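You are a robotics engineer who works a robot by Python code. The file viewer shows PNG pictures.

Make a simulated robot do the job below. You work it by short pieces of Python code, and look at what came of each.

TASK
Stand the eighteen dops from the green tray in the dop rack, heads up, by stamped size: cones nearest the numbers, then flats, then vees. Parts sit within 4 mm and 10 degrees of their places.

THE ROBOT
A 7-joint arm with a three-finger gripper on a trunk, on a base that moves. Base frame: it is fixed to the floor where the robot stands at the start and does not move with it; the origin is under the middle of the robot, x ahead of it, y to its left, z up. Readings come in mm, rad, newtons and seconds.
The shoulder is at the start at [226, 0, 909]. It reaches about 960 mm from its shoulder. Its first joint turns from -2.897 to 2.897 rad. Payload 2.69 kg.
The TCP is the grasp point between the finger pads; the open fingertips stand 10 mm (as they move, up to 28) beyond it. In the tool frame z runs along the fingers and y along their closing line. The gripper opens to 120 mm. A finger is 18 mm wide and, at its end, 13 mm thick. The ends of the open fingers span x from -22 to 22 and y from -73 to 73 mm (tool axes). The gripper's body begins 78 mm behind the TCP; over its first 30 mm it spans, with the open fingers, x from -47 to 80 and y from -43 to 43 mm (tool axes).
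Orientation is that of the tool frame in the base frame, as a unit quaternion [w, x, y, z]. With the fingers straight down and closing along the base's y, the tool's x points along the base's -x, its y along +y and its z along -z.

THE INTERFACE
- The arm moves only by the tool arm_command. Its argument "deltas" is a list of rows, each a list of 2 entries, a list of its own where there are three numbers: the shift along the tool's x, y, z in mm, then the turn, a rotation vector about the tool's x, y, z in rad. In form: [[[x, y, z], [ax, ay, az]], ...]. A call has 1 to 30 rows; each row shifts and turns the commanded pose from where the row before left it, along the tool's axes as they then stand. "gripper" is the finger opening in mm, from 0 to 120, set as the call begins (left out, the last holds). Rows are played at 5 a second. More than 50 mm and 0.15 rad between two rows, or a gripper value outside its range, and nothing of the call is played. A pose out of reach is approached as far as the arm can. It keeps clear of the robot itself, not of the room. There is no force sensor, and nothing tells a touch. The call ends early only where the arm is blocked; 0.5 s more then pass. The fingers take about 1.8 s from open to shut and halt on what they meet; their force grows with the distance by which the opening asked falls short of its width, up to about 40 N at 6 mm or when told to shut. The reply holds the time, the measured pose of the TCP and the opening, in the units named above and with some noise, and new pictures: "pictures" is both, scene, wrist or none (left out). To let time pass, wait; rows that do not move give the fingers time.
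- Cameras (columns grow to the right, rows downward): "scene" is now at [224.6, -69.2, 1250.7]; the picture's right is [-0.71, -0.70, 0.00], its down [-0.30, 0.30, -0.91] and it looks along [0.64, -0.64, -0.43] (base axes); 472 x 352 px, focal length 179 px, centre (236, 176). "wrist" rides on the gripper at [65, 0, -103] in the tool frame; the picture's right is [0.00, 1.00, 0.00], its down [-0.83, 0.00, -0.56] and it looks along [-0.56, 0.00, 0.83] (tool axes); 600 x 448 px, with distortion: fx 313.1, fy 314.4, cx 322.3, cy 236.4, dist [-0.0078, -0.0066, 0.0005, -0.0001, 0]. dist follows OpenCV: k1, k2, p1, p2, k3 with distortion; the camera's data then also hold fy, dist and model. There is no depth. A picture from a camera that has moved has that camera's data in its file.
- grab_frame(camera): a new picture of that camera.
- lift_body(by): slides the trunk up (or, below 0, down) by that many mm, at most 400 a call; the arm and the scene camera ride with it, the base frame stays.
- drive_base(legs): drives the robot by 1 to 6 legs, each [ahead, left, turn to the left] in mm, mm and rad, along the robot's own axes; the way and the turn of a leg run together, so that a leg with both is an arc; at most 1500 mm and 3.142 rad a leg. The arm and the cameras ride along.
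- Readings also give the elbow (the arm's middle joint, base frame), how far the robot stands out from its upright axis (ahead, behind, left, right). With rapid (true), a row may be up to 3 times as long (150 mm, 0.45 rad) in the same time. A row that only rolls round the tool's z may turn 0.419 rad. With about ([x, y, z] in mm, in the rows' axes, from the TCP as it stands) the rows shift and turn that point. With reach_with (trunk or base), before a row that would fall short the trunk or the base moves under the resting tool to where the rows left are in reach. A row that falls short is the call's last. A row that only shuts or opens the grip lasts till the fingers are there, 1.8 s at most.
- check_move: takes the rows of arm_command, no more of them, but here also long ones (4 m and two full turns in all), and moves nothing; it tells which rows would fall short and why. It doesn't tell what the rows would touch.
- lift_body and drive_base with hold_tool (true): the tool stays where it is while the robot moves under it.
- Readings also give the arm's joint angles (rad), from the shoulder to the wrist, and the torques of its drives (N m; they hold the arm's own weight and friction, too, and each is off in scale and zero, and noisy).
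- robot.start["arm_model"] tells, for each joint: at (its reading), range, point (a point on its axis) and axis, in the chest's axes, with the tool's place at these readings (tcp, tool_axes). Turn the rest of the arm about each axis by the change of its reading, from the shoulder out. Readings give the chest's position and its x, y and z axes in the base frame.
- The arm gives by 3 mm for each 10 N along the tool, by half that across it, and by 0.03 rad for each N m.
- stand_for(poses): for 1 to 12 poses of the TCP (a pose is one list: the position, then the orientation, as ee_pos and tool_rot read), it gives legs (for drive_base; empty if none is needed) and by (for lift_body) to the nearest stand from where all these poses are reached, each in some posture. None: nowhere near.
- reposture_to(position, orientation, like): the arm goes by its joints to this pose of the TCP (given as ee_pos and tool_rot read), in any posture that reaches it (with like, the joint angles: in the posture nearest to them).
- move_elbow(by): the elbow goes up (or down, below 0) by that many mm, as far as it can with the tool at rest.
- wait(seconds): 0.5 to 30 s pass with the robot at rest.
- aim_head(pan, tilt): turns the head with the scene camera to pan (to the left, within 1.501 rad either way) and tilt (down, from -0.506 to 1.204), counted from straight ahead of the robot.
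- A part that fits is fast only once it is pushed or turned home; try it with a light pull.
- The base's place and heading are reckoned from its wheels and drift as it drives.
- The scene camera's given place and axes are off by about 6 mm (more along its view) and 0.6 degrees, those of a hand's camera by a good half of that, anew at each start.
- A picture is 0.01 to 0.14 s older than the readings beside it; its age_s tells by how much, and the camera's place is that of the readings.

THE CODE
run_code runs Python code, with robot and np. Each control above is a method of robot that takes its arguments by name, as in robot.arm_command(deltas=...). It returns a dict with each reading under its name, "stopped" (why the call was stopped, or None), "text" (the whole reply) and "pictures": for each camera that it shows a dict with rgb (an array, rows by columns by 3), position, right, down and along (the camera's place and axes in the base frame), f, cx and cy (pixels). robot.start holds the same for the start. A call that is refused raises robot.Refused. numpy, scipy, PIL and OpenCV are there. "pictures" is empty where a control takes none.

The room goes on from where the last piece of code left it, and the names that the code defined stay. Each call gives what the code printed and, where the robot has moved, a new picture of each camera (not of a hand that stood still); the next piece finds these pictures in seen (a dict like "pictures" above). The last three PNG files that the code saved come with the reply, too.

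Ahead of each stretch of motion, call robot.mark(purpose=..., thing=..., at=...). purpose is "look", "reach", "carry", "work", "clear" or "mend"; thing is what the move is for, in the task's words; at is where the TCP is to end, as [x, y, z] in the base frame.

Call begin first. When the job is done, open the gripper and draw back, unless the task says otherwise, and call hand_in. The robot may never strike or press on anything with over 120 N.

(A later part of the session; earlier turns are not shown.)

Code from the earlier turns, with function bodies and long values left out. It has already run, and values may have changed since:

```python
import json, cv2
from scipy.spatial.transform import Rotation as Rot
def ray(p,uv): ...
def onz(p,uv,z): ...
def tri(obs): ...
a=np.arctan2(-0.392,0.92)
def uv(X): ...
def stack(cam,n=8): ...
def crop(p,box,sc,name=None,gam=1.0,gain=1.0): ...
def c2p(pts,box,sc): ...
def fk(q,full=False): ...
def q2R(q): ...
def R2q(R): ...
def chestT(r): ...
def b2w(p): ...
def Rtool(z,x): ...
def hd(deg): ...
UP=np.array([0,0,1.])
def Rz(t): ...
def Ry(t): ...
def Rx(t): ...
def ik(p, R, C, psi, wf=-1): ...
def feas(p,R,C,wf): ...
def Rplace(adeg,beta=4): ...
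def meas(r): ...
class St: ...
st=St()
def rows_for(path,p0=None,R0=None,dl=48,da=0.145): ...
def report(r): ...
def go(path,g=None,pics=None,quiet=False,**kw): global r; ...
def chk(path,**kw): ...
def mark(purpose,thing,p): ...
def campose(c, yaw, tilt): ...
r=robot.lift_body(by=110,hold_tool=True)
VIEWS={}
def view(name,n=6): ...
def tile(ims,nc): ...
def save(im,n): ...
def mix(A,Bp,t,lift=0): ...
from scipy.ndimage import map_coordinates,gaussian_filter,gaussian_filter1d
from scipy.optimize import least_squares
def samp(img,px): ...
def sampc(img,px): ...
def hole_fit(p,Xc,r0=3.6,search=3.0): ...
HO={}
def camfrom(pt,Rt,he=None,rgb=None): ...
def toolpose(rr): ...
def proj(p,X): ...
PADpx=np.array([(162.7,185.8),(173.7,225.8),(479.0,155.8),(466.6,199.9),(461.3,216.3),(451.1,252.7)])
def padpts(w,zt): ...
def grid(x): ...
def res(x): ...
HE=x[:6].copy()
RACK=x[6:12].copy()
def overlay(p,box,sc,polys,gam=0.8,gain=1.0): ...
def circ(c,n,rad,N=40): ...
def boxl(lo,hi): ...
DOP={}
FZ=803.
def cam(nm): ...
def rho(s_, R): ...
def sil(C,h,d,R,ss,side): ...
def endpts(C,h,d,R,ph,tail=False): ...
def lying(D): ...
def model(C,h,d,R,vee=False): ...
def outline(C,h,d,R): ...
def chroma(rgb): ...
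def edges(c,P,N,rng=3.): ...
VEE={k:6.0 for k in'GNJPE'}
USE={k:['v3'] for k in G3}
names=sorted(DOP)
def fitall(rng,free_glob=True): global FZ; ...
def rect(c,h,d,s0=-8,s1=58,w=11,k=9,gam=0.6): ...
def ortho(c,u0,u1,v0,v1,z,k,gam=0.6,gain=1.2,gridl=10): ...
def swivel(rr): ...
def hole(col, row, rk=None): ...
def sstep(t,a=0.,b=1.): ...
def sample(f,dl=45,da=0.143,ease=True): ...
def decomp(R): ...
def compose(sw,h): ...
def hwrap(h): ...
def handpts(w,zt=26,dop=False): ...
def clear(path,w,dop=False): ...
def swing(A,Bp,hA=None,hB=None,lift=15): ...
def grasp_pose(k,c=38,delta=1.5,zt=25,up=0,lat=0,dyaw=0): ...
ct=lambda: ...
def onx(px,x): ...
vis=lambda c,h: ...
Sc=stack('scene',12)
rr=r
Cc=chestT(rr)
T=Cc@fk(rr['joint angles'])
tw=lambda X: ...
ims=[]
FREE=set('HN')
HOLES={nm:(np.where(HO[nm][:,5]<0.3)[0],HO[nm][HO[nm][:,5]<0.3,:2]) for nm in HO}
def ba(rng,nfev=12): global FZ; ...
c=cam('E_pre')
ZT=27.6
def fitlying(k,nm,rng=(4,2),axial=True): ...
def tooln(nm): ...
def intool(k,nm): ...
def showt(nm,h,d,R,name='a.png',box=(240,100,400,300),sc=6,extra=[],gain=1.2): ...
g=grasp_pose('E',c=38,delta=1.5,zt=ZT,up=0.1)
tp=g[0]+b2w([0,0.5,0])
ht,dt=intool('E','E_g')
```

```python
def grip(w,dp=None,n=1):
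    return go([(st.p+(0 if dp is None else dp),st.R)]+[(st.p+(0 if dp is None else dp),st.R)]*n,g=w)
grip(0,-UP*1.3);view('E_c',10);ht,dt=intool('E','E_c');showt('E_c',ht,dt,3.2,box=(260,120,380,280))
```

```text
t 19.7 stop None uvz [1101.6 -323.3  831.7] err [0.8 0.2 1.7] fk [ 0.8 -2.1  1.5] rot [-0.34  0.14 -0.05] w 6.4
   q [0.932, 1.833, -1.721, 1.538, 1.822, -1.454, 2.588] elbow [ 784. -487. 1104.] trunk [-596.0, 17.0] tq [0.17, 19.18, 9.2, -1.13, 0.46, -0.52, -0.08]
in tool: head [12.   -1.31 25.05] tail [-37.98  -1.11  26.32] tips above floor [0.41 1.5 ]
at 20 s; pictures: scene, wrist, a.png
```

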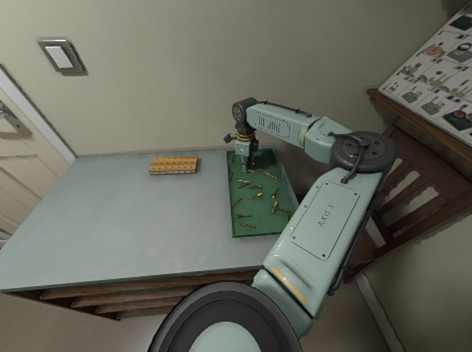

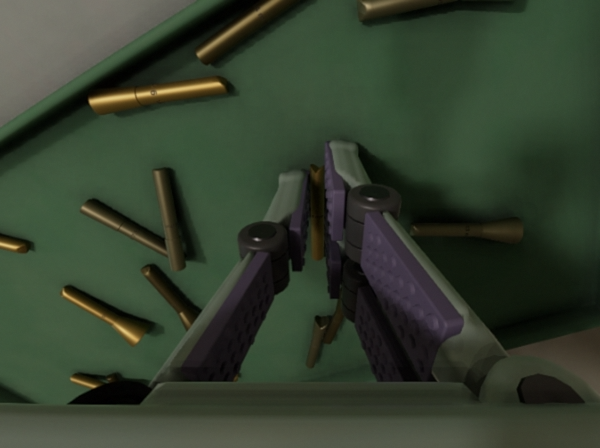

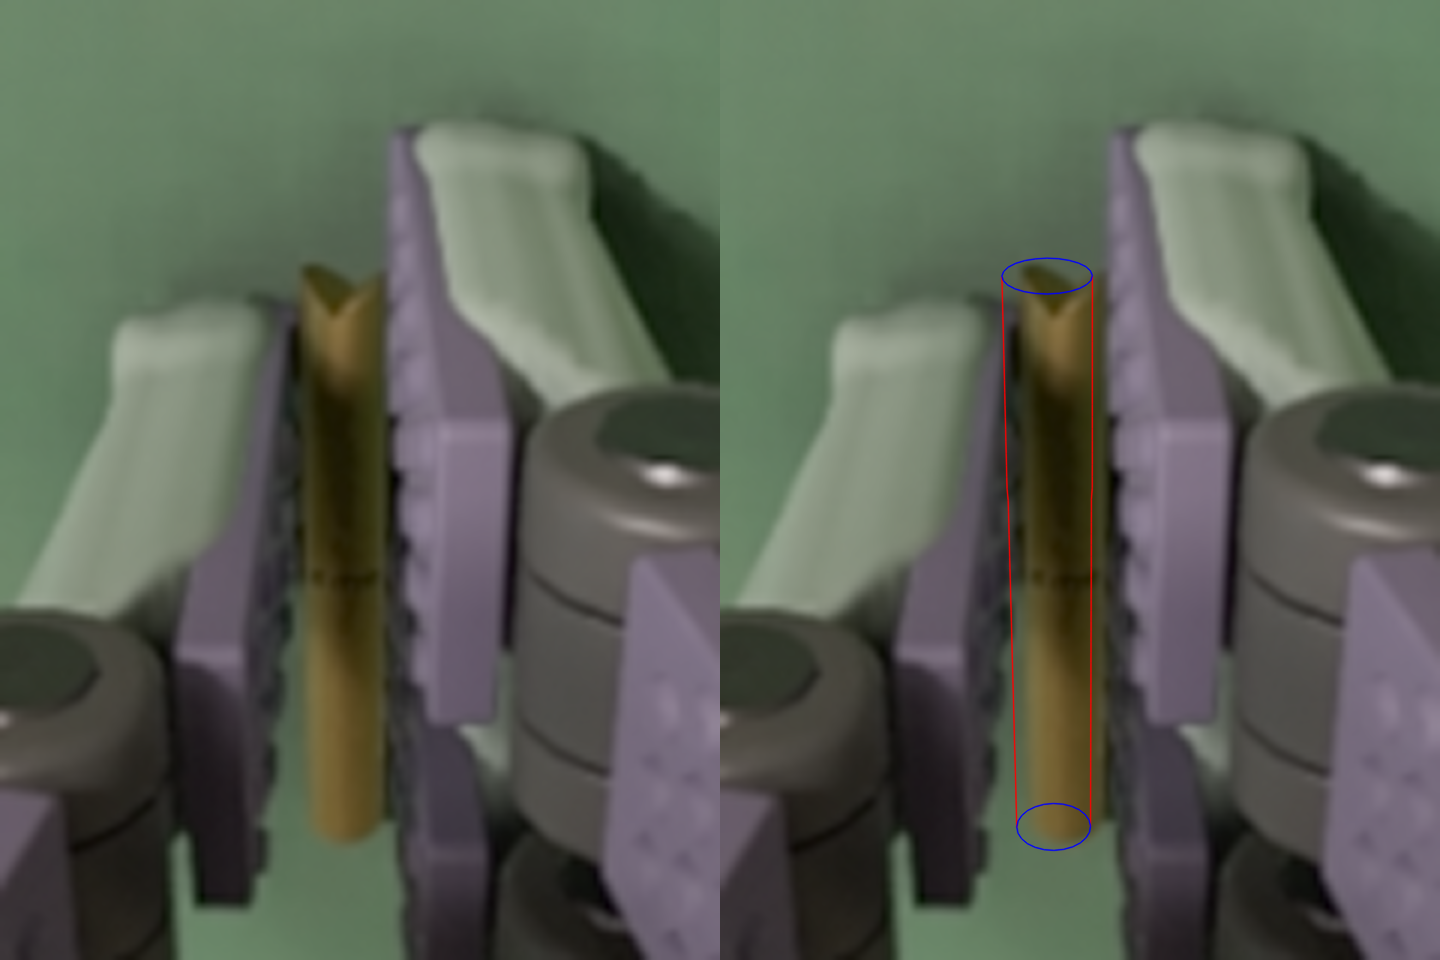

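```python
for k in 'DHIKBJM':USE[k]=USE[k]+['E_g','E_c']
USE['E']=USE['E']+['E_g']
for rng in(3,2):so=ba(rng)
for nm in('E_pre','E_g','E_c'):print(nm,VIEWS[nm]['d'][:3].round(2),np.degrees(VIEWS[nm]['d'][3:]).round(2));ht,dt=intool('E',nm)
def ctool(nm): return camfrom(np.zeros(3),np.eye(3),None,VIEWS[nm]['rgb'])
def edges2(c,P,N,rng=2.5):
    px=proj(c,P);n=proj(c,P+0.3*N)-px;n/=np.linalg.norm(n,axis=1,keepdims=True)+1e-9
    tt=np.arange(-rng-2,rng+2.01,0.1);I=sampc(c['rgb'],px[:,None]+n[:,None]*tt[None,:,None])
    G=np.linalg.norm(gaussian_filter1d(I,3,axis=1,order=1),axis=2)*np.exp(-tt**2/(2*rng**2));G[:,np.abs(tt)>rng]=0
    w=np.clip(G-0.7*G.max(1,keepdims=True),0,None);e=(w*tt).sum(1)/(w.sum(1)+1e-9)
    return px+n*e[:,None],n,G.max(1)>0.12
def fithand(nm,h,d,R,ss=None,ef=None,rngs=(4,2.5,2),prior_head=None):
    # only the sideways place and the yaw about the finger axis are fitted
    c=ctool(nm);ss=np.arange(31,46.,1.) if ss is None else np.asarray(ss,float);ef=ef or edges;t=h-50*d;x=np.array([h[1],t[1],0.])
    def mk(x):
        hh=h.copy();hh[1]=x[0];tt=t.copy();tt[1]=x[1];dd=(hh-tt)/np.linalg.norm(hh-tt);o=[sil(c['position'],hh,dd,R,ss,s_) for s_ in(1,-1)]
        return hh,dd,np.vstack([k[0] for k in o]),np.vstack([k[1] for k in o])
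    for g in rngs:
        _,_,P,N=mk(x);e,n,ok=ef(c,P,N,g)
        def f(x):
            q=(((proj(c,mk(x)[2])-e)*n).sum(1)[ok]+x[2])/0.4
            return np.r_[np.sign(q)*np.sqrt(np.log1p(q*q)),x[2]/0.3,(x[0]-(h[1] if prior_head is None else prior_head))/(2 if prior_head is None else 0.15)]
        so=least_squares(f,x);x=so.x
    hh,dd,_,_=mk(x);print('hand fit: n',ok[:len(ss)].sum(),ok[len(ss):].sum(),'cost %.1f bias %.2f'%(so.cost,x[2]),'head',hh.round(2),'tail',(hh-50*dd).round(2));return hh,dd
ht[1]=0;dt[1]=0
HH,HD=fithand('E_c',ht,dt,3.2,prior_head=0)
def place_pose(col,row,theta,lean,up,off=(0,0),h=None,d=None):
    h=HH if h is None else h;d=HD if d is None else d;l=np.radians(lean);dw=UP*np.cos(l)+hd(theta)*np.sin(l)
    Rt=Rtool([0,0,1]-d*d[2],d);Rw=Rtool(hd(theta)-dw*(hd(theta)@dw),dw);R=Rw@Rt.T
    return hole(col,row)+UP*up+hd(theta)*off[0]+hd(theta-90)*off[1]-R@(h-50*d),R
def carry(A,Bp,hA=None,top=905):
    sa,ha=decomp(A[1]);sb,hb=decomp(Bp[1]);ha=hwrap(ha) if hA is None else hA;hb=hb%360 if hb%360>200 else hb%360+360
    def f(t):
        p=A[0]+(Bp[0]-A[0])*sstep(t,0.06,0.93);zt=max(top,Bp[0][2]+5)
        p[2]=A[0][2]+(zt-A[0][2])*(1-(1-min(t/0.35,1))**2)+(Bp[0][2]-zt)*sstep(t,0.7,1.0)
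        lin=lambda a_,b_:np.clip((t-a_)/(b_-a_),0,1)
        return p,compose(sa+(sb-sa)*(0.5*lin(0.2,1)+0.5*sstep(t,0.2,1)),ha+(hb-ha)*lin(0.04,0.9))
    return sample(f)
def jpath(path,psi=-75):
    C=chestT(r)
    for x in path[::4]+[path[-1]]:
        q=ik(x[0],x[1],C,np.radians(psi));print(None if q is None else q.round(2),uv(x[0])[0].round(0))
tg=place_pose(5,2,-10,2.5,10);path=carry((st.p,st.R),tg);clear(path,6.4,True);jpath(path);print(len(path));chk(path)
clear([place_pose(5,2,-10,2.5,-10)],6.4)
```

```text
212 FZ 802.79 +-0.60 he [-3.77  1.25  1.02] [-0.04  0.47 -0.25] rack [1138.35 -116.11  824.44] [-0.068 26.008 30.   ] [60.058 10.004 -0.037]
197 FZ 802.81 +-0.60 he [-3.75  1.22  0.98] [-0.04  0.48 -0.25] rack [1138.32 -116.1   824.47] [-0.068 26.009 29.999] [60.078 10.    -0.024]
E_pre [ 0.14  0.94 -0.21] [0.   0.02 0.02]
in tool: head [12.94 -0.02 43.6 ] tail [-37.04   0.02  44.93] tips above floor [18.95 20.11]
E_g [ 0.2  -0.04  0.27] [-0.02  0.01 -0.  ]
in tool: head [12.47 -0.34 26.09] tail [-37.51  -0.44  27.43] tips above floor [1.44 2.6 ]
E_c [-0.31 -0.05  0.02] [ 0.02  0.02 -0.03]
in tool: head [12.35 -0.81 25.31] tail [-37.63  -0.87  26.56] tips above floor [0.67 1.76]
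hand fit: n 0 15 cost 0.4 bias 0.02 head [12.35 -0.01 25.31] tail [-37.63  -0.24  26.56]
lowest z per row [822. 831. 839. 846. 852. 858. 863. 867. 871. 873. 875. 875. 875. 874. 873. 872. 871. 870. 870. 869. 869. 870. 871. 872. 874. 875. 873. 872. 871. 869. 867.
 864. 858. 853. 848. 843. 840. 834. 832.]  max u 1178.0
[ 0.93  1.84 -1.68  1.53  1.83 -1.5   2.55] [1101. -323.  849.]
[ 0.92  1.87 -1.65  1.51  1.86 -1.54  1.99] [1102. -317.  879.]
[ 0.9   1.9  -1.62  1.53  1.86 -1.53  1.48] [1106. -294.  898.]
[ 0.9   1.91 -1.58  1.65  1.75 -1.45  1.06] [1112. -261.  905.]
[ 0.88  1.91 -1.56  1.79  1.57 -1.36  0.71] [1119. -222.  905.]
[ 0.83  1.89 -1.57  1.91  1.32 -1.33  0.4 ] [1127. -181.  905.]
[ 0.75  1.86 -1.61  2.01  1.03 -1.37  0.09] [1134. -141.  905.]
[ 0.65  1.81 -1.68  2.05  0.75 -1.46 -0.27] [1140. -106.  905.]
[ 0.55  1.75 -1.77  2.06  0.47 -1.56 -0.69] [1145.  -79.  898.]
[ 0.48  1.69 -1.88  2.04  0.22 -1.65 -1.16] [1148.  -64.  884.]
[ 0.45  1.63 -1.96  2.01  0.01 -1.72 -1.19] [1148.  -62.  874.]
39
39 rows: every row is in reach
lowest z per row [814.]  max u 1177.0
at 20 s; pictures: scene, wrist
```

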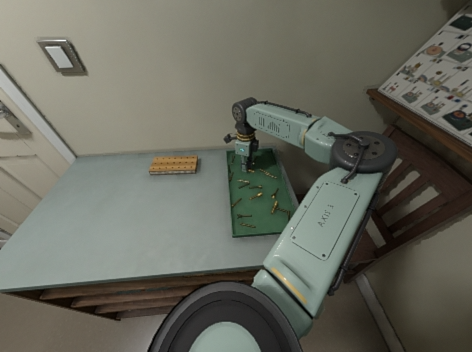

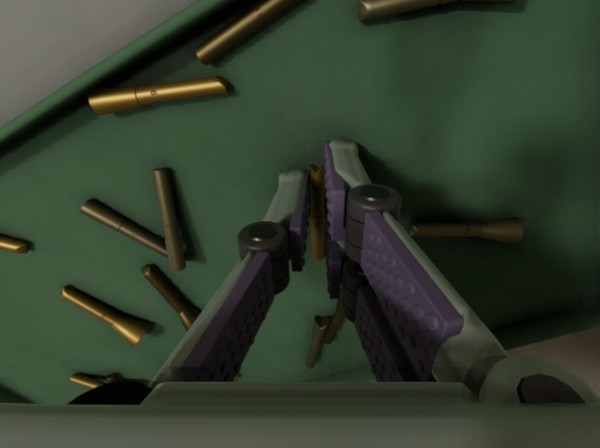

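```python
mark('carry','6.4 vee dop',place_pose(5,2,-10,2.5,-10)[0])
go(path[:9]);view('E_l',10);HH,HD=fithand('E_l',HH,HD,3.2,prior_head=0);showt('E_l',HH,HD,3.2,box=(260,120,380,280));chk(path[9:])
```

```text
t 22.0 stop None uvz [1104.9 -294.8  897.9] err [-1.2 -0.6  0.2] fk [-1.6 -0.5  0.1] rot [-0.17  0.04 -0.07] w 6.4
   q [0.906, 1.848, -1.564, 1.541, 1.805, -1.576, 1.489] elbow [ 791. -478. 1118.] trunk [-596.0, 17.0] tq [0.2, 18.68, 10.42, -2.8, 0.18, -0.08, -0.07]
hand fit: n 0 7 cost 0.3 bias -0.01 head [12.35  0.01 25.31] tail [-37.63  -0.74  26.56]
30 rows: every row is in reach
at 22 s; pictures: scene, wrist, a.png
```

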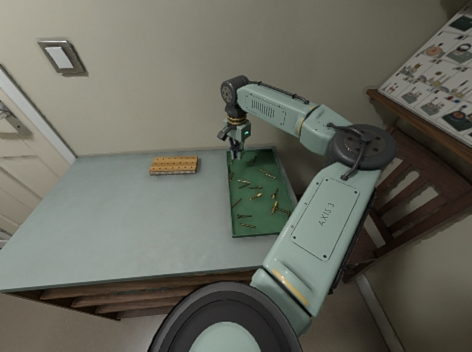

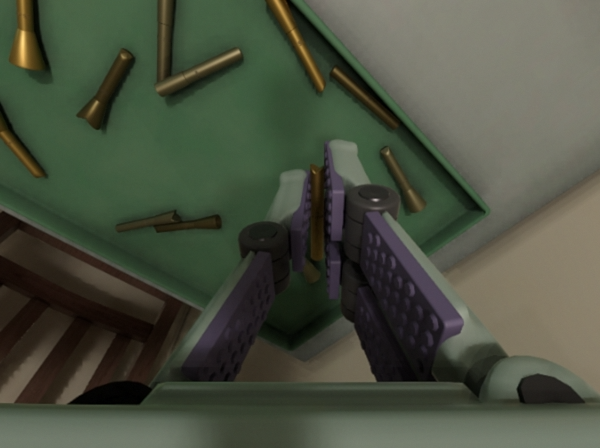

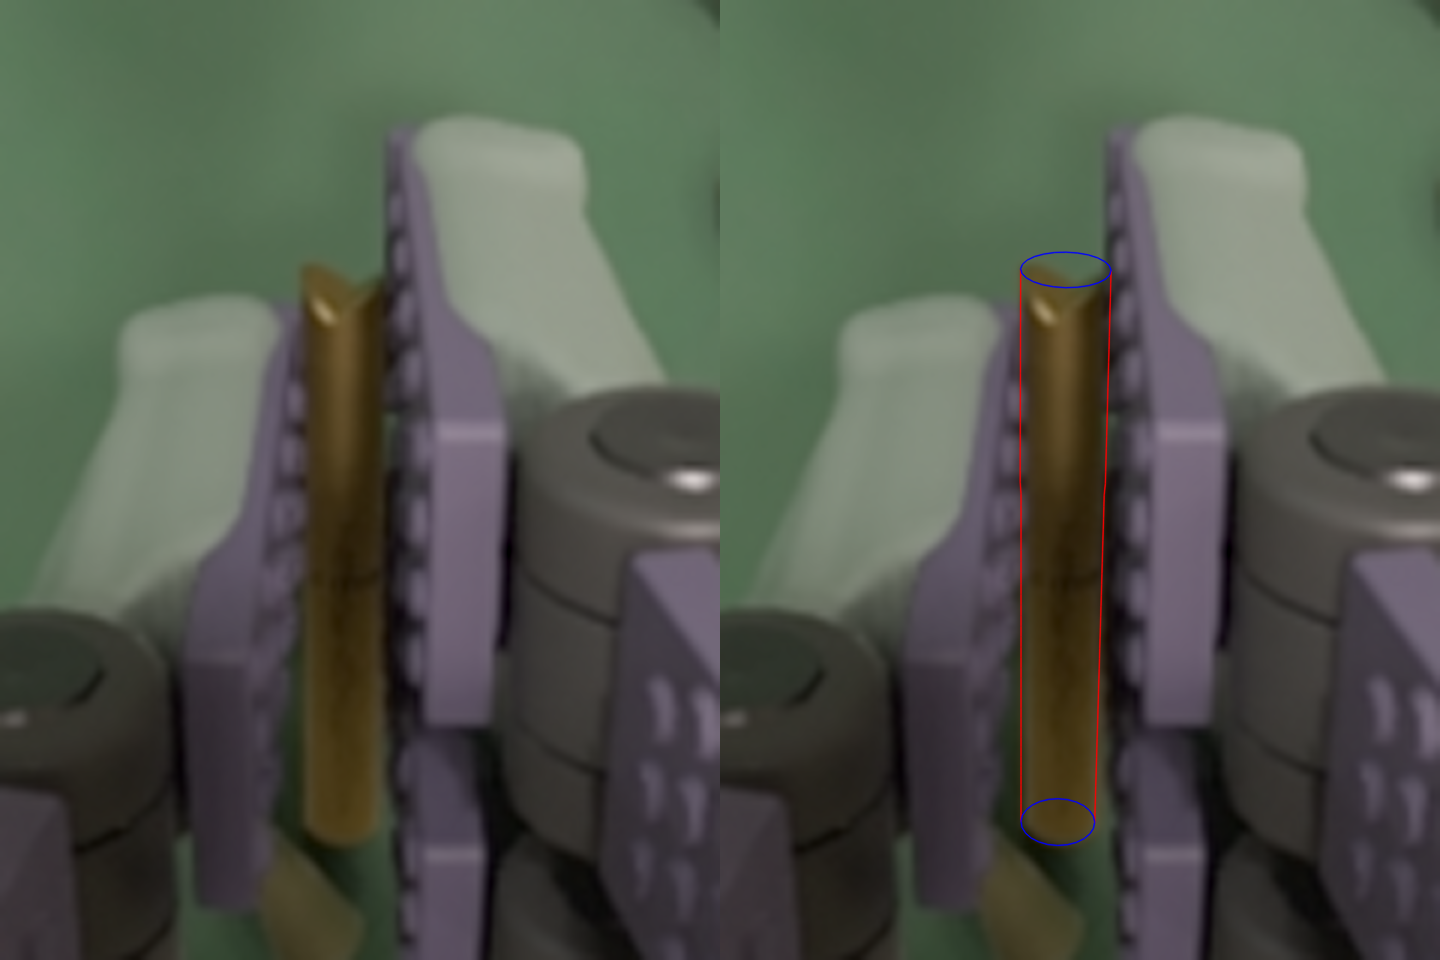

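```python
go(path[9:]);view('E_h',10)
HH,HD=fithand('E_h',HH,HD,3.2,ss=np.arange(36,47.),ef=edges2,rngs=(2.5,2),prior_head=0)
c=cam('E_h');G=grid(RACK)
save(overlay(c,(0,0,600,400),2.5,[(circ(x,UP,3.7),(255,0,0)) for x in G],0.8),'b.png')
showt('E_h',HH,HD,3.2,box=(260,140,380,300))
```

```text
t 28.4 stop None uvz [1148.8  -61.2  872.5] err [ 0.6  1.  -1.3] fk [ 1.  -0.5 -0.4] rot [ 0.2  -0.07  0.08] w 6.4
   q [0.339, 1.843, -2.136, 2.005, 0.202, -1.688, -0.937] elbow [ 890. -315. 1099.] trunk [-596.0, 17.0] tq [0.24, 18.37, 9.12, -1.41, -1.48, -1.07, -0.21]
hand fit: n 11 11 cost 3.0 bias 0.17 head [12.35 -0.03 25.31] tail [-37.63   0.02  26.56]
at 28 s; pictures: scene, wrist, b.png, a.png
```

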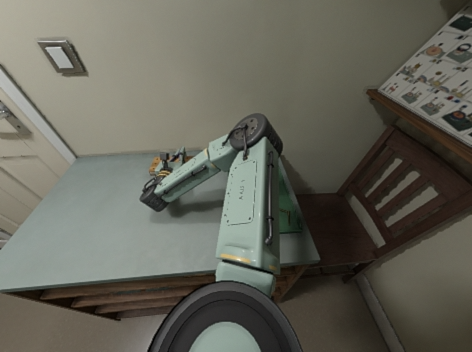

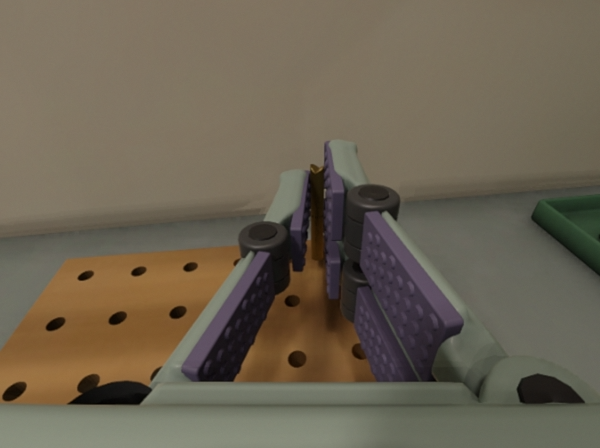

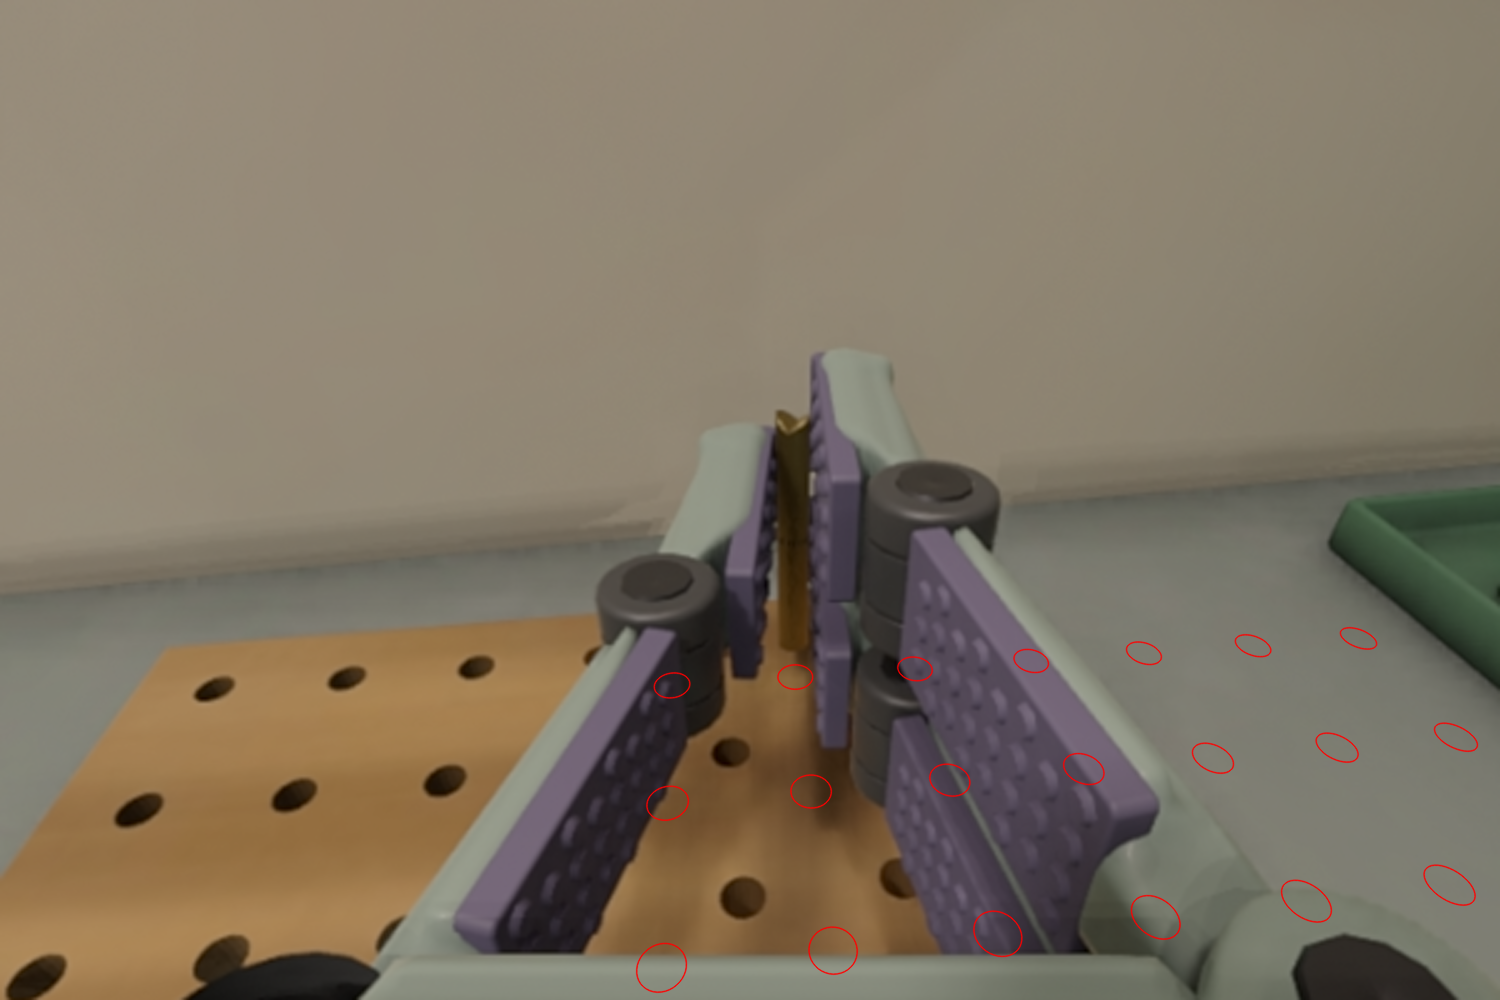

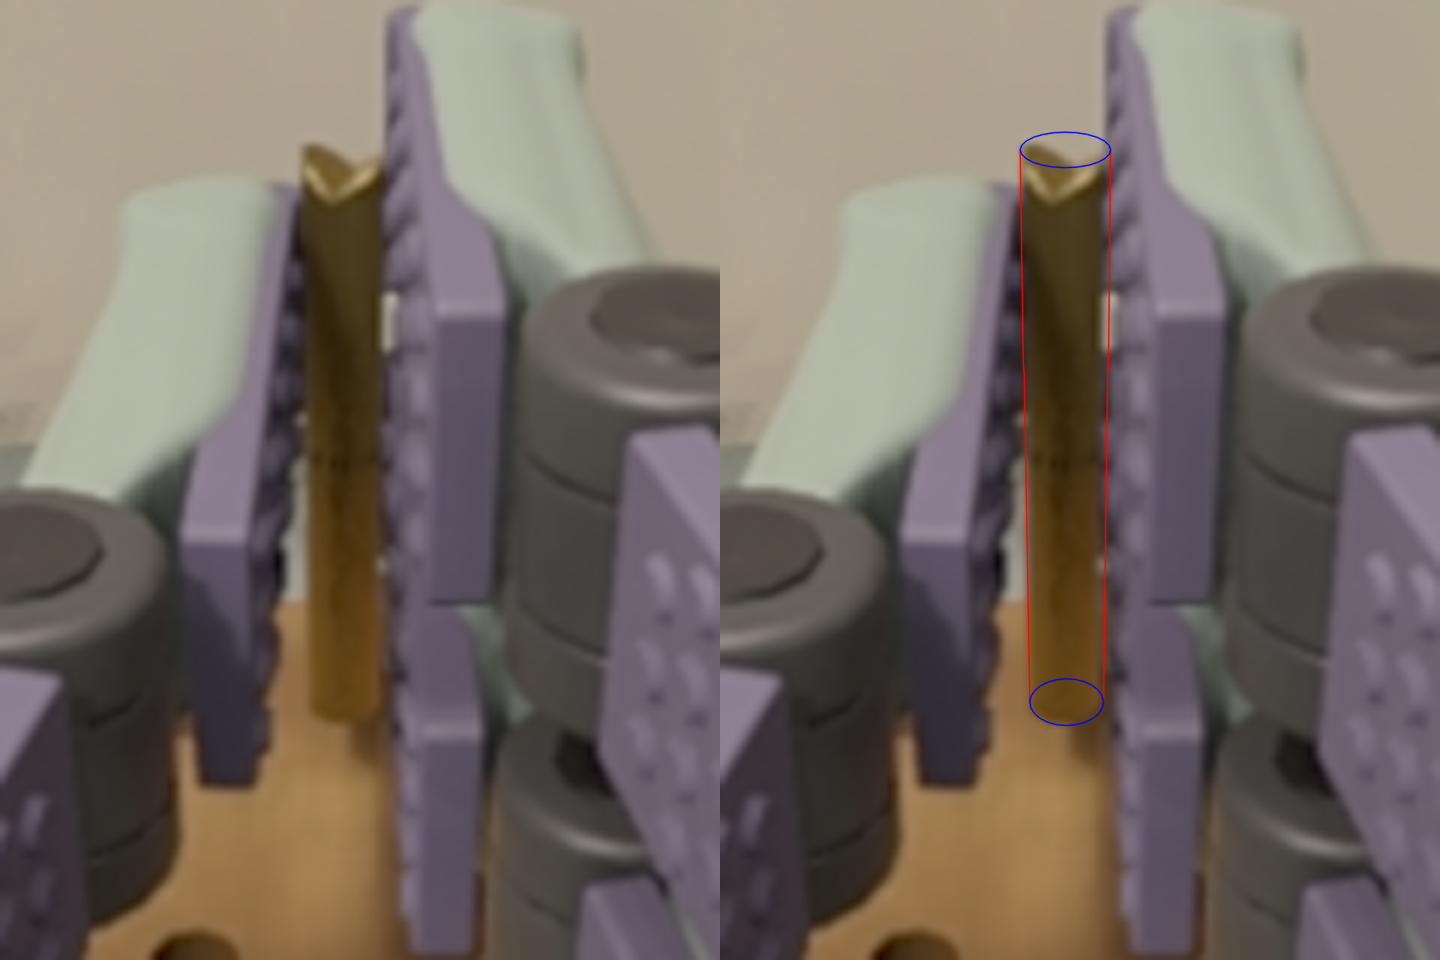

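```python
c=cam('E_h');print(proj(c,b2w([1226,-250,816])),proj(c,b2w([1226,-249,801])),proj(c,b2w([1260,-100,801])))
hp=c2p([(214,688),(346,678),(476,667),(139,809),(294,794),(445,780),(731,751),(743,897),(36,976),(221,959)],(0,0),2.5)
print(uv(onz(c,hp,824.5)))
print(r['text'])
Sd=stack('scene',10)
save(np.hstack([crop(Sc,(125,120,245,230),6,None,0.8),crop(Sd,(125,120,245,230),6,None,0.8)]),'a.png')
```

```text
[[540.331 202.268]] [[531.148 218.416]] [[340.696 211.352]]
[[1188.081   53.742  824.5  ]
 [1186.762   27.404  824.5  ]
 [1185.787    0.871  824.5  ]
 [1157.523   54.716  824.5  ]
 [1156.575   28.387  824.5  ]
 [1155.407    1.96   824.5  ]
 [1153.581  -50.78   824.5  ]
 [1122.925  -49.62   824.5  ]
 [1127.224   55.926  824.5  ]
 [1125.772   29.381  824.5  ]]
t: 28.4
ee_pos: [1032.9, -506.6, 872.5]
tool_rot: [0.194, 0.702, -0.206, 0.654]
width: 6.4
joint angles: [0.339, 1.843, -2.136, 2.005, 0.202, -1.688, -0.937]
joint torques: [0.24, 18.37, 9.12, -1.41, -1.48, -1.07, -0.21]
elbow: [695.6, -638.4, 1098.9]
joints allow a turn about the tool's z of: [5.411, -2.443]
trunk travel left (down, up): [-596.0, 17.0]
robot x, y, heading: [200.0, -343.6, -0.39]
stands out: [862.0, 306.0, 306.0, 306.0]
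chest position: [318.1, -389.2, 1019.1]
chest axes: [[0.9253, -0.3793, 0.0001], [0.3793, 0.9253, 0.0], [0.0, 0.0001, 1.0]]
head pan, tilt: [-0.099, 0.799]
at 28 s; pictures: a.png
```

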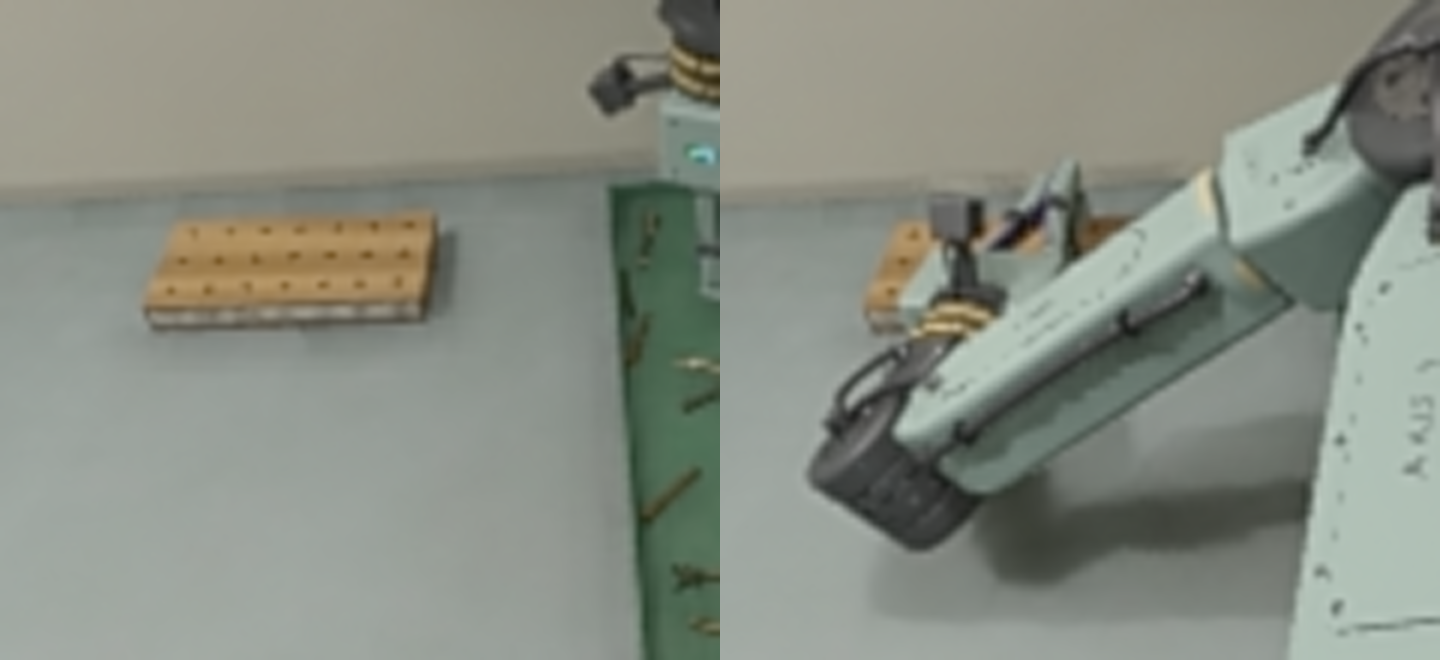

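```python
RACK_OLD=RACK.copy();HOLES={k:v for k,v in HOLES.items()}
RACK[:3]=b2w([1154.7,-23.2,824.5]);RACK[3]=np.radians(-2.1);RACK[4:]=26,30
FILLED={}
def wood(I): return (I[...,0]>1.18*I[...,1])&(I[...,1]>1.25*I[...,2])&(I[...,0]>45)
def fitrack(nm,search=3.,verbose=True,skip=()):
    VIEWS[nm]['d']=np.zeros(6);c=cam(nm);G=grid(RACK);idx=[];px=[]
    for k in range(21):
        if k in FILLED or k in skip:continue
        q=proj(c,G[k])[0]
        if not(8<q[0]<592 and 8<q[1]<378):continue
        X,rad,sd,ctr,out=hole_fit(c,G[k],search=search)
        ring=sampc(c['rgb'],proj(c,circ(X,UP,5.8,20)))
        if wood(ring).all() and sd<0.17 and 3.2<rad<4.0 and ctr<0.7:idx.append(k);px.append(proj(c,X)[0])
    px=np.array(px);pt,Rt=toolpose(VIEWS[nm]['r']);x0=np.r_[RACK[:4],0,0]
    def mk(x):
        Rr=cv2.Rodrigues(np.r_[x[4:6],0])[0]@Rt;return camfrom(pt,Rr),Rr
    def f(x): return np.r_[((proj(mk(x)[0],grid(np.r_[x[:4],26,30])[idx])-px)/0.12).ravel(),x[4:6]/0.0015,(x[3]-x0[3])/0.01,(x[2]-824.5)/0.8]
    so=least_squares(f,x0,x_scale='jac',loss='soft_l1');x=so.x;RACK[:4]=x[:4];VIEWS[nm]['d']=np.r_[0,0,0,Rot.from_matrix(Rt.T@mk(x)[1]).as_rotvec()]
    sd=np.sqrt(np.diag(np.linalg.inv(so.jac.T@so.jac)))
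    if verbose:print('rack',uv(x[:3])[0].round(2),'yaw %.2f'%np.degrees(x[3]),'tilt',np.degrees(x[4:]).round(2),'holes',idx,'rms %.2f'%np.sqrt(np.mean((so.fun[:2*len(idx)]*0.12)**2)),'sd',sd[:3].round(2))
    return idx,px
def tailerr(nm,col,row,theta):
    pt,Rt=tooln(nm);t=pt+Rt@(HH-50*HD);dw=Rt@HD;e=t-hole(col,row)
    print('tail - hole: fwd %.2f right %.2f up %.2f   lean fwd %.1f right %.1f'%(e@hd(theta),e@hd(theta-90),e[2],np.degrees(dw@hd(theta)),np.degrees(dw@hd(theta-90))));return e
def showplace(nm,col,row,R,name='a.png',box=(270,150,370,300),sc=7):
    pt,Rt=tooln(nm);c=cam(nm);G=grid(RACK)
    save(np.hstack([crop(c,box,sc,None,0.75,1.2),overlay(c,box,sc,outline(c['position'],pt+Rt@HH,Rt@HD,R)+[(circ(x,UP,3.7),(0,255,0)) for x in G],0.75,1.2)]),name)
fitrack('E_h',4);fitrack('E_h',1.5);e=tailerr('E_h',5,2,-10)
Cc=chestT(r)
for psi in(-75,-60,-45):
    for th,col,row in((-10,5,2),(-25,0,2),(-25,0,0),(-25,2,0),(-10,4,0),(0,5,0)):
        R=Rplace(th,5);p=hole(col,row)+UP*28-R[:,2]*22;print(psi,'place',th,col,row,ik(p,R,Cc,np.radians(psi)).round(2))
print(swivel(r))
```

```text
rack [1153.    -24.68  825.99] yaw -2.14 tilt [-0.02  0.07] holes [2, 9, 11, 12, 13, 18, 19, 20] rms 0.05 sd [0.08 0.07 0.15]
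rack [1153.    -24.68  825.99] yaw -2.14 tilt [-0.02  0.07] holes [2, 9, 11, 12, 13, 18, 19, 20] rms 0.05 sd [0.08 0.07 0.15]
tail - hole: fwd 3.79 right 93.12 up 7.56   lean fwd 2.6 right -0.3
-75 place -10 5 2 [ 0.19  1.59 -1.95  1.77  0.09 -1.72 -1.17]
-75 place -25 0 2 [ 0.37  1.59 -1.96  1.86  0.14 -1.89 -1.13]
-75 place -25 0 0 [ 0.37  1.61 -1.99  2.03  0.17 -2.05 -1.08]
-75 place -25 2 0 [ 0.22  1.6  -1.97  1.91  0.22 -2.07 -1.07]
-75 place -10 4 0 [ 0.25  1.6  -1.98  1.99  0.09 -1.88 -1.13]
-75 place 0 5 0 [ 0.3   1.61 -1.99  2.03 -0.   -1.72 -1.16]
-60 place -10 5 2 [ 0.1   1.77 -2.13  1.77  0.29 -1.68 -0.97]
-60 place -25 0 2 [ 0.27  1.78 -2.13  1.86  0.36 -1.84 -0.92]
-60 place -25 0 0 [ 0.26  1.8  -2.14  2.03  0.41 -1.98 -0.84]
-60 place -25 2 0 [ 0.12  1.79 -2.13  1.91  0.47 -2.   -0.85]
-60 place -10 4 0 [ 0.15  1.8  -2.14  1.99  0.3  -1.84 -0.91]
-60 place 0 5 0 [ 0.19  1.8  -2.14  2.03  0.17 -1.7  -0.94]
-45 place -10 5 2 [-0.03  1.93 -2.33  1.77  0.47 -1.61 -0.78]
-45 place -25 0 2 [ 0.14  1.95 -2.33  1.86  0.56 -1.74 -0.73]
-45 place -25 0 0 [ 0.12  1.98 -2.33  2.03  0.62 -1.87 -0.64]
-45 place -25 2 0 [-0.01  1.96 -2.33  1.91  0.69 -1.88 -0.66]
-45 place -10 4 0 [ 0.01  1.97 -2.33  1.99  0.49 -1.75 -0.7 ]
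-45 place 0 5 0 [ 0.05  1.98 -2.33  2.03  0.33 -1.65 -0.72]
-58.19098828626613
at 28 s; pictures: none, as the robot has not moved
```

```python
def goal(nm,col,row,theta,lean,up,off=(0,0),rot=True):
    # commanded pose that brings the tail to the wanted place, from the pose seen in view nm
    pt,Rt=tooln(nm);cp,cR=VIEWS[nm]['cmd']
    if rot:
        p,R=place_pose(col,row,theta,lean,up,off);Rn=R@Rt.T@cR
    else:
        R=Rt;Rn=cR;p=hole(col,row)+UP*up+hd(theta)*off[0]+hd(theta-90)*off[1]-R@(HH-50*HD)
    return cp+(p-pt),Rn
tg=goal('E_h',5,2,-10,2.5,4);A=(st.p,st.R)
mark('mend','6.4 vee dop',tg[0]-UP*14)
go([mix(A,tg,0.25,3),mix(A,tg,0.7,5),mix(A,tg,0.97,4),tg]);view('E_h2',10);fitrack('E_h2');e=tailerr('E_h2',5,2,-10)
fithand('E_h2',HH,HD,3.2,ss=np.arange(36,47.),ef=edges2,rngs=(2.5,2),prior_head=0);showplace('E_h2',5,2,3.2)
```

```text
t 29.7 stop None uvz [1159.6   31.4  869.8] err [-1.   1.3 -0.4] fk [-0.4  2.  -1.2] rot [ 0.29 -0.14 -0.2 ] w 6.4
   q [0.119, 1.759, -2.096, 1.785, 0.262, -1.709, -1.007] elbow [ 902. -237. 1072.] trunk [-596.0, 17.0] tq [-0.07, 20.68, 9.45, -1.41, -1.37, -0.76, -0.14]
rack [1152.75  -23.23  825.73] yaw -2.02 tilt [-0.06  0.01] holes [1, 7, 8, 9, 14, 15, 16] rms 0.05 sd [0.09 0.14 0.21]
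tail - hole: fwd -1.14 right 0.46 up 4.27   lean fwd 2.6 right -0.3
hand fit: n 11 11 cost 8.0 bias -0.08 head [12.35 -0.02 25.31] tail [-37.63  -0.12  26.56]
at 30 s; pictures: scene, wrist, a.png
```

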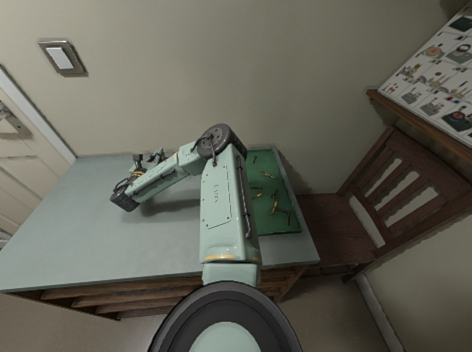

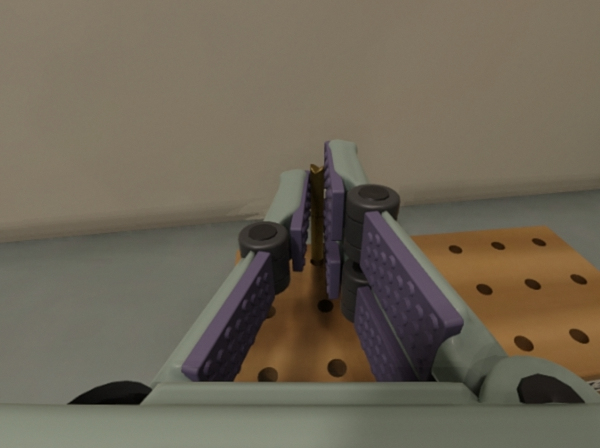

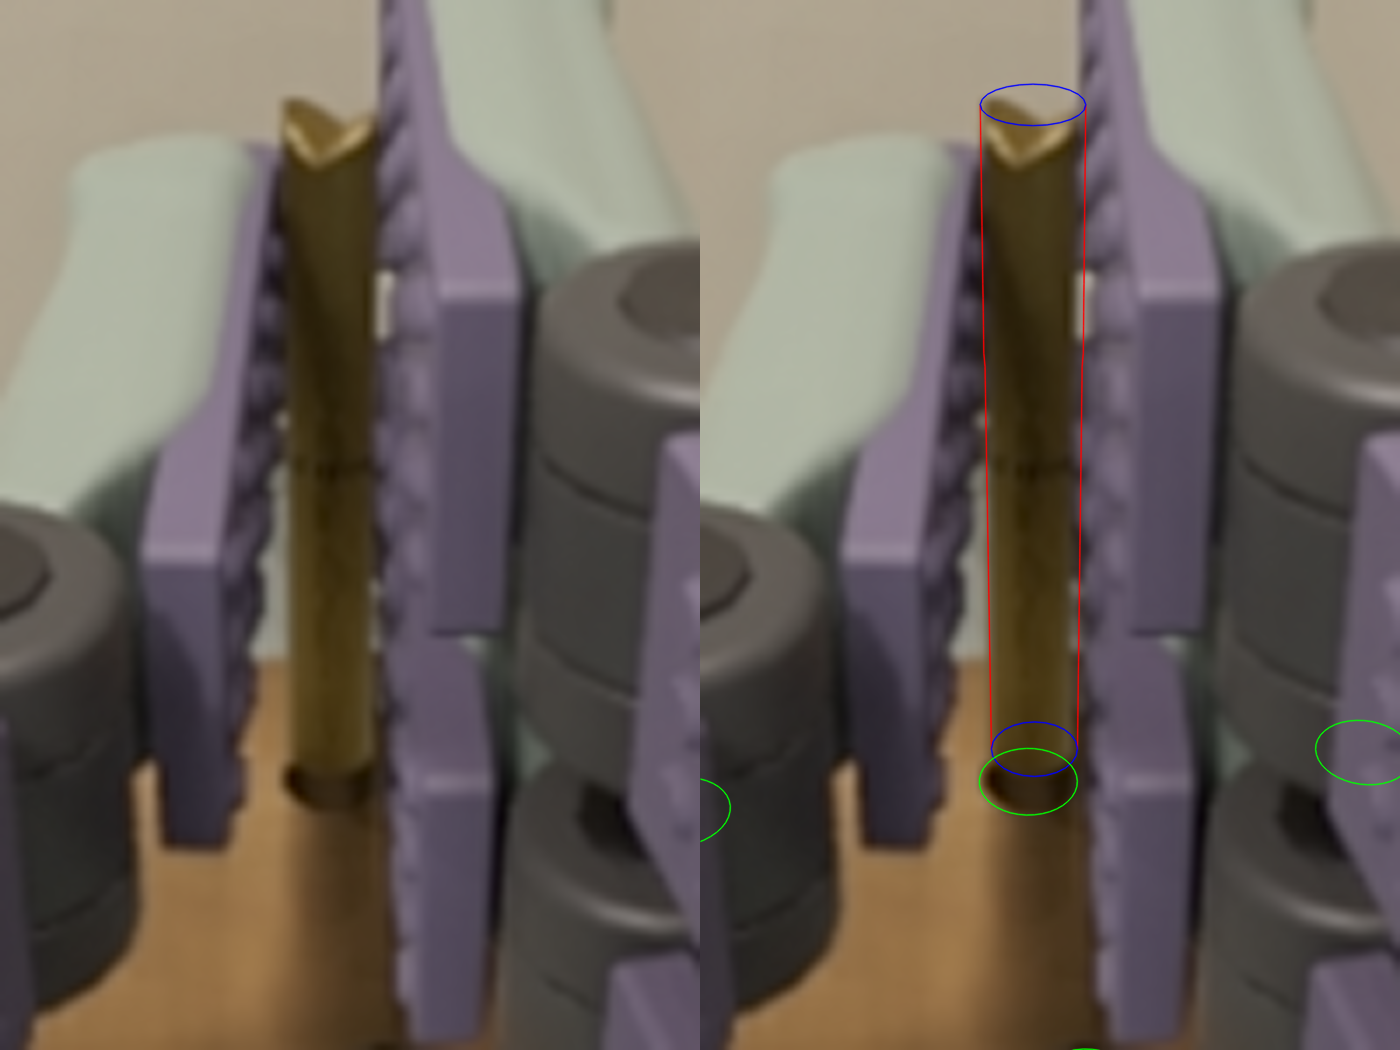

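```python
HH,HD=fithand('E_h2',HH,HD,3.2,ss=np.arange(36,47.),ef=edges2,rngs=(2.5,2),prior_head=0)
mark('carry','6.4 vee dop',st.p-UP*14)
go([goal('E_h2',5,2,-10,2.5,0.8,rot=False)]);view('E_m',10);fitrack('E_m');e=tailerr('E_m',5,2,-10);showplace('E_m',5,2,3.2)
```

```text
hand fit: n 11 11 cost 8.0 bias -0.08 head [12.35 -0.02 25.31] tail [-37.63  -0.12  26.56]
t 30.1 stop None uvz [1161.1   30.5  866.7] err [-0.7  0.3 -0.1] fk [-0.1  1.8 -0.3] rot [ 0.13 -0.14 -0.2 ] w 6.4
   q [0.117, 1.754, -2.1, 1.778, 0.257, -1.707, -1.004] elbow [ 903. -240. 1071.] trunk [-596.0, 17.0] tq [-0.09, 19.96, 8.32, -1.63, -1.54, -0.78, -0.09]
rack [1153.31  -23.9   825.79] yaw -2.16 tilt [-0.07  0.01] holes [1, 2, 5, 7, 8, 9, 14, 15, 16] rms 0.04 sd [0.06 0.06 0.14]
tail - hole: fwd -0.38 right -0.04 up 1.42   lean fwd 2.5 right -0.1
at 30 s; pictures: scene, wrist, a.png
```

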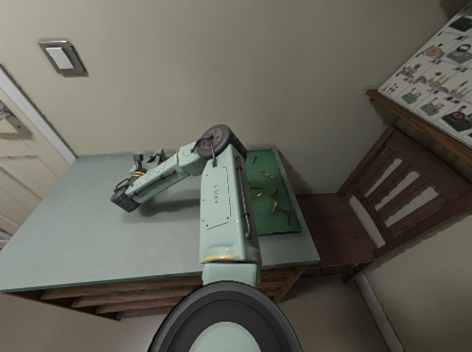

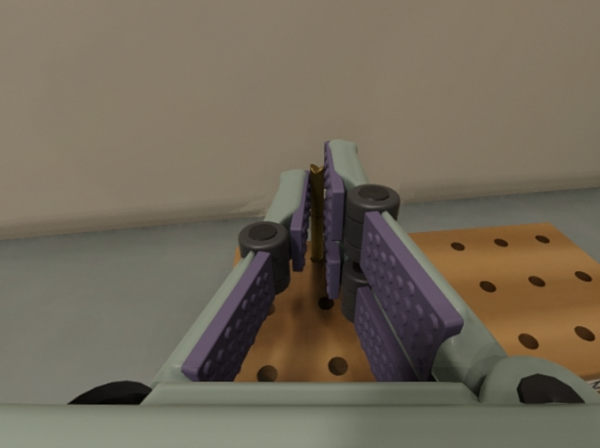

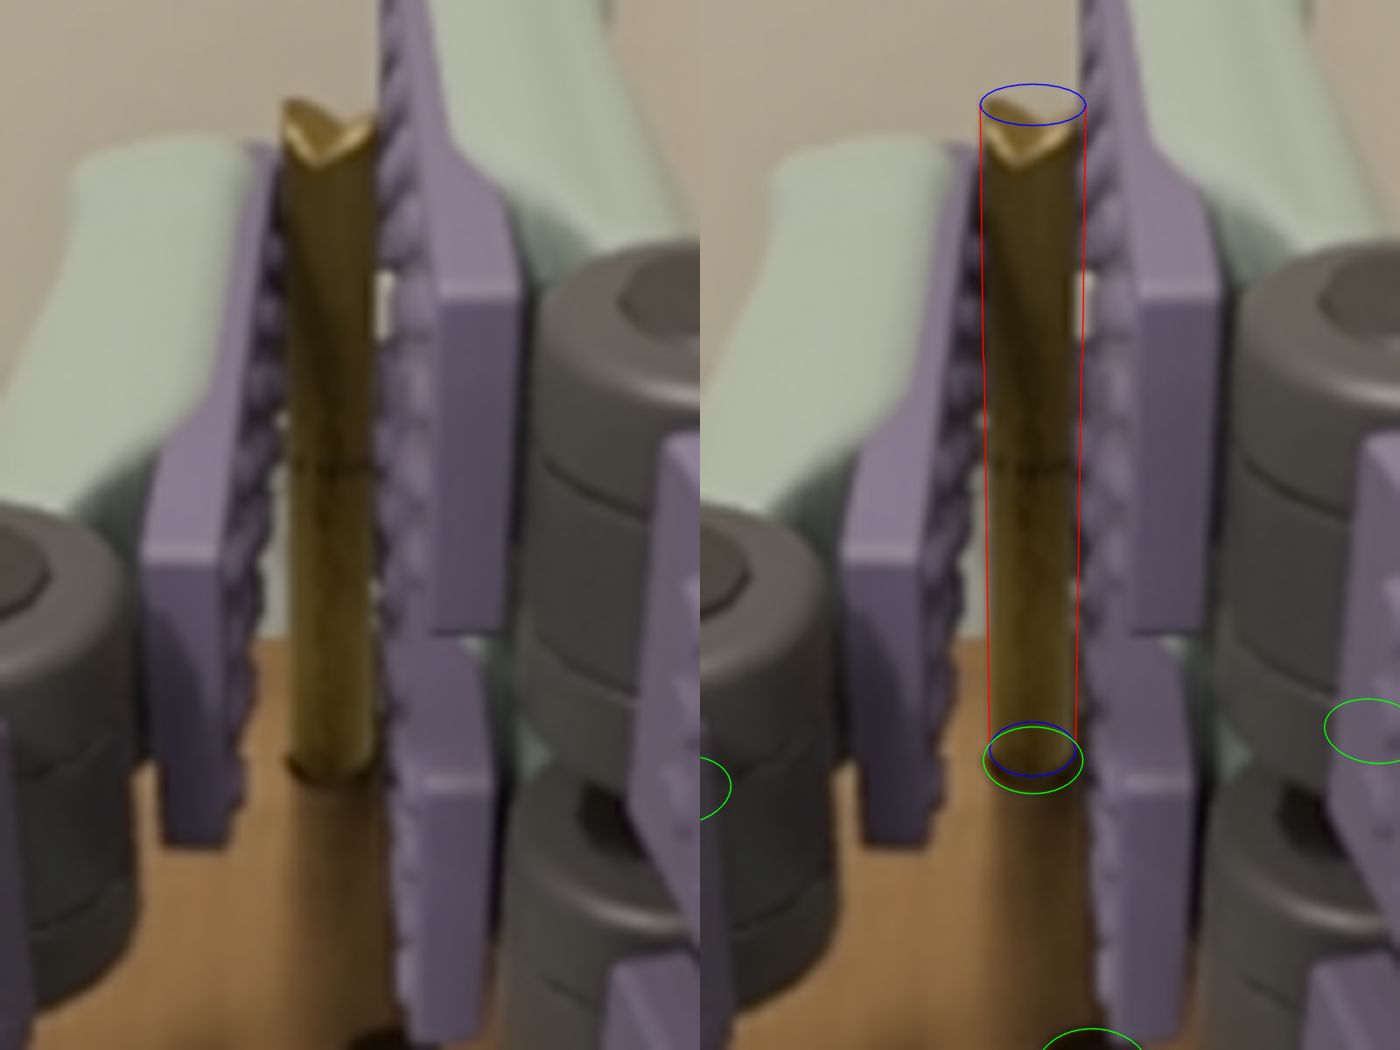

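```python
go([goal('E_m',5,2,-10,2.5,-3.0,rot=False)]);view('E_i',10);fitrack('E_i',1.5);e=tailerr('E_i',5,2,-10);showplace('E_i',5,2,3.2)
```

```text
t 30.8 stop None uvz [1160.3   29.2  863.6] err [-1.8 -0.9  1.2] fk [-0.2  1.3  0.2] rot [ 0.26 -0.07 -0.18] w 6.4
   q [0.117, 1.747, -2.105, 1.775, 0.25, -1.705, -1.0] elbow [ 904. -236. 1066.] trunk [-596.0, 17.0] tq [-0.04, 20.4, 9.09, -1.3, -1.41, -0.79, -0.15]
rack [1152.46  -23.9   826.46] yaw -2.06 tilt [-0.05  0.05] holes [2, 5, 7, 8, 9, 14, 15, 16] rms 0.07 sd [0.07 0.07 0.16]
tail - hole: fwd 0.48 right 0.75 up -2.76   lean fwd 2.6 right -0.1
at 31 s; pictures: scene, wrist, a.png
```

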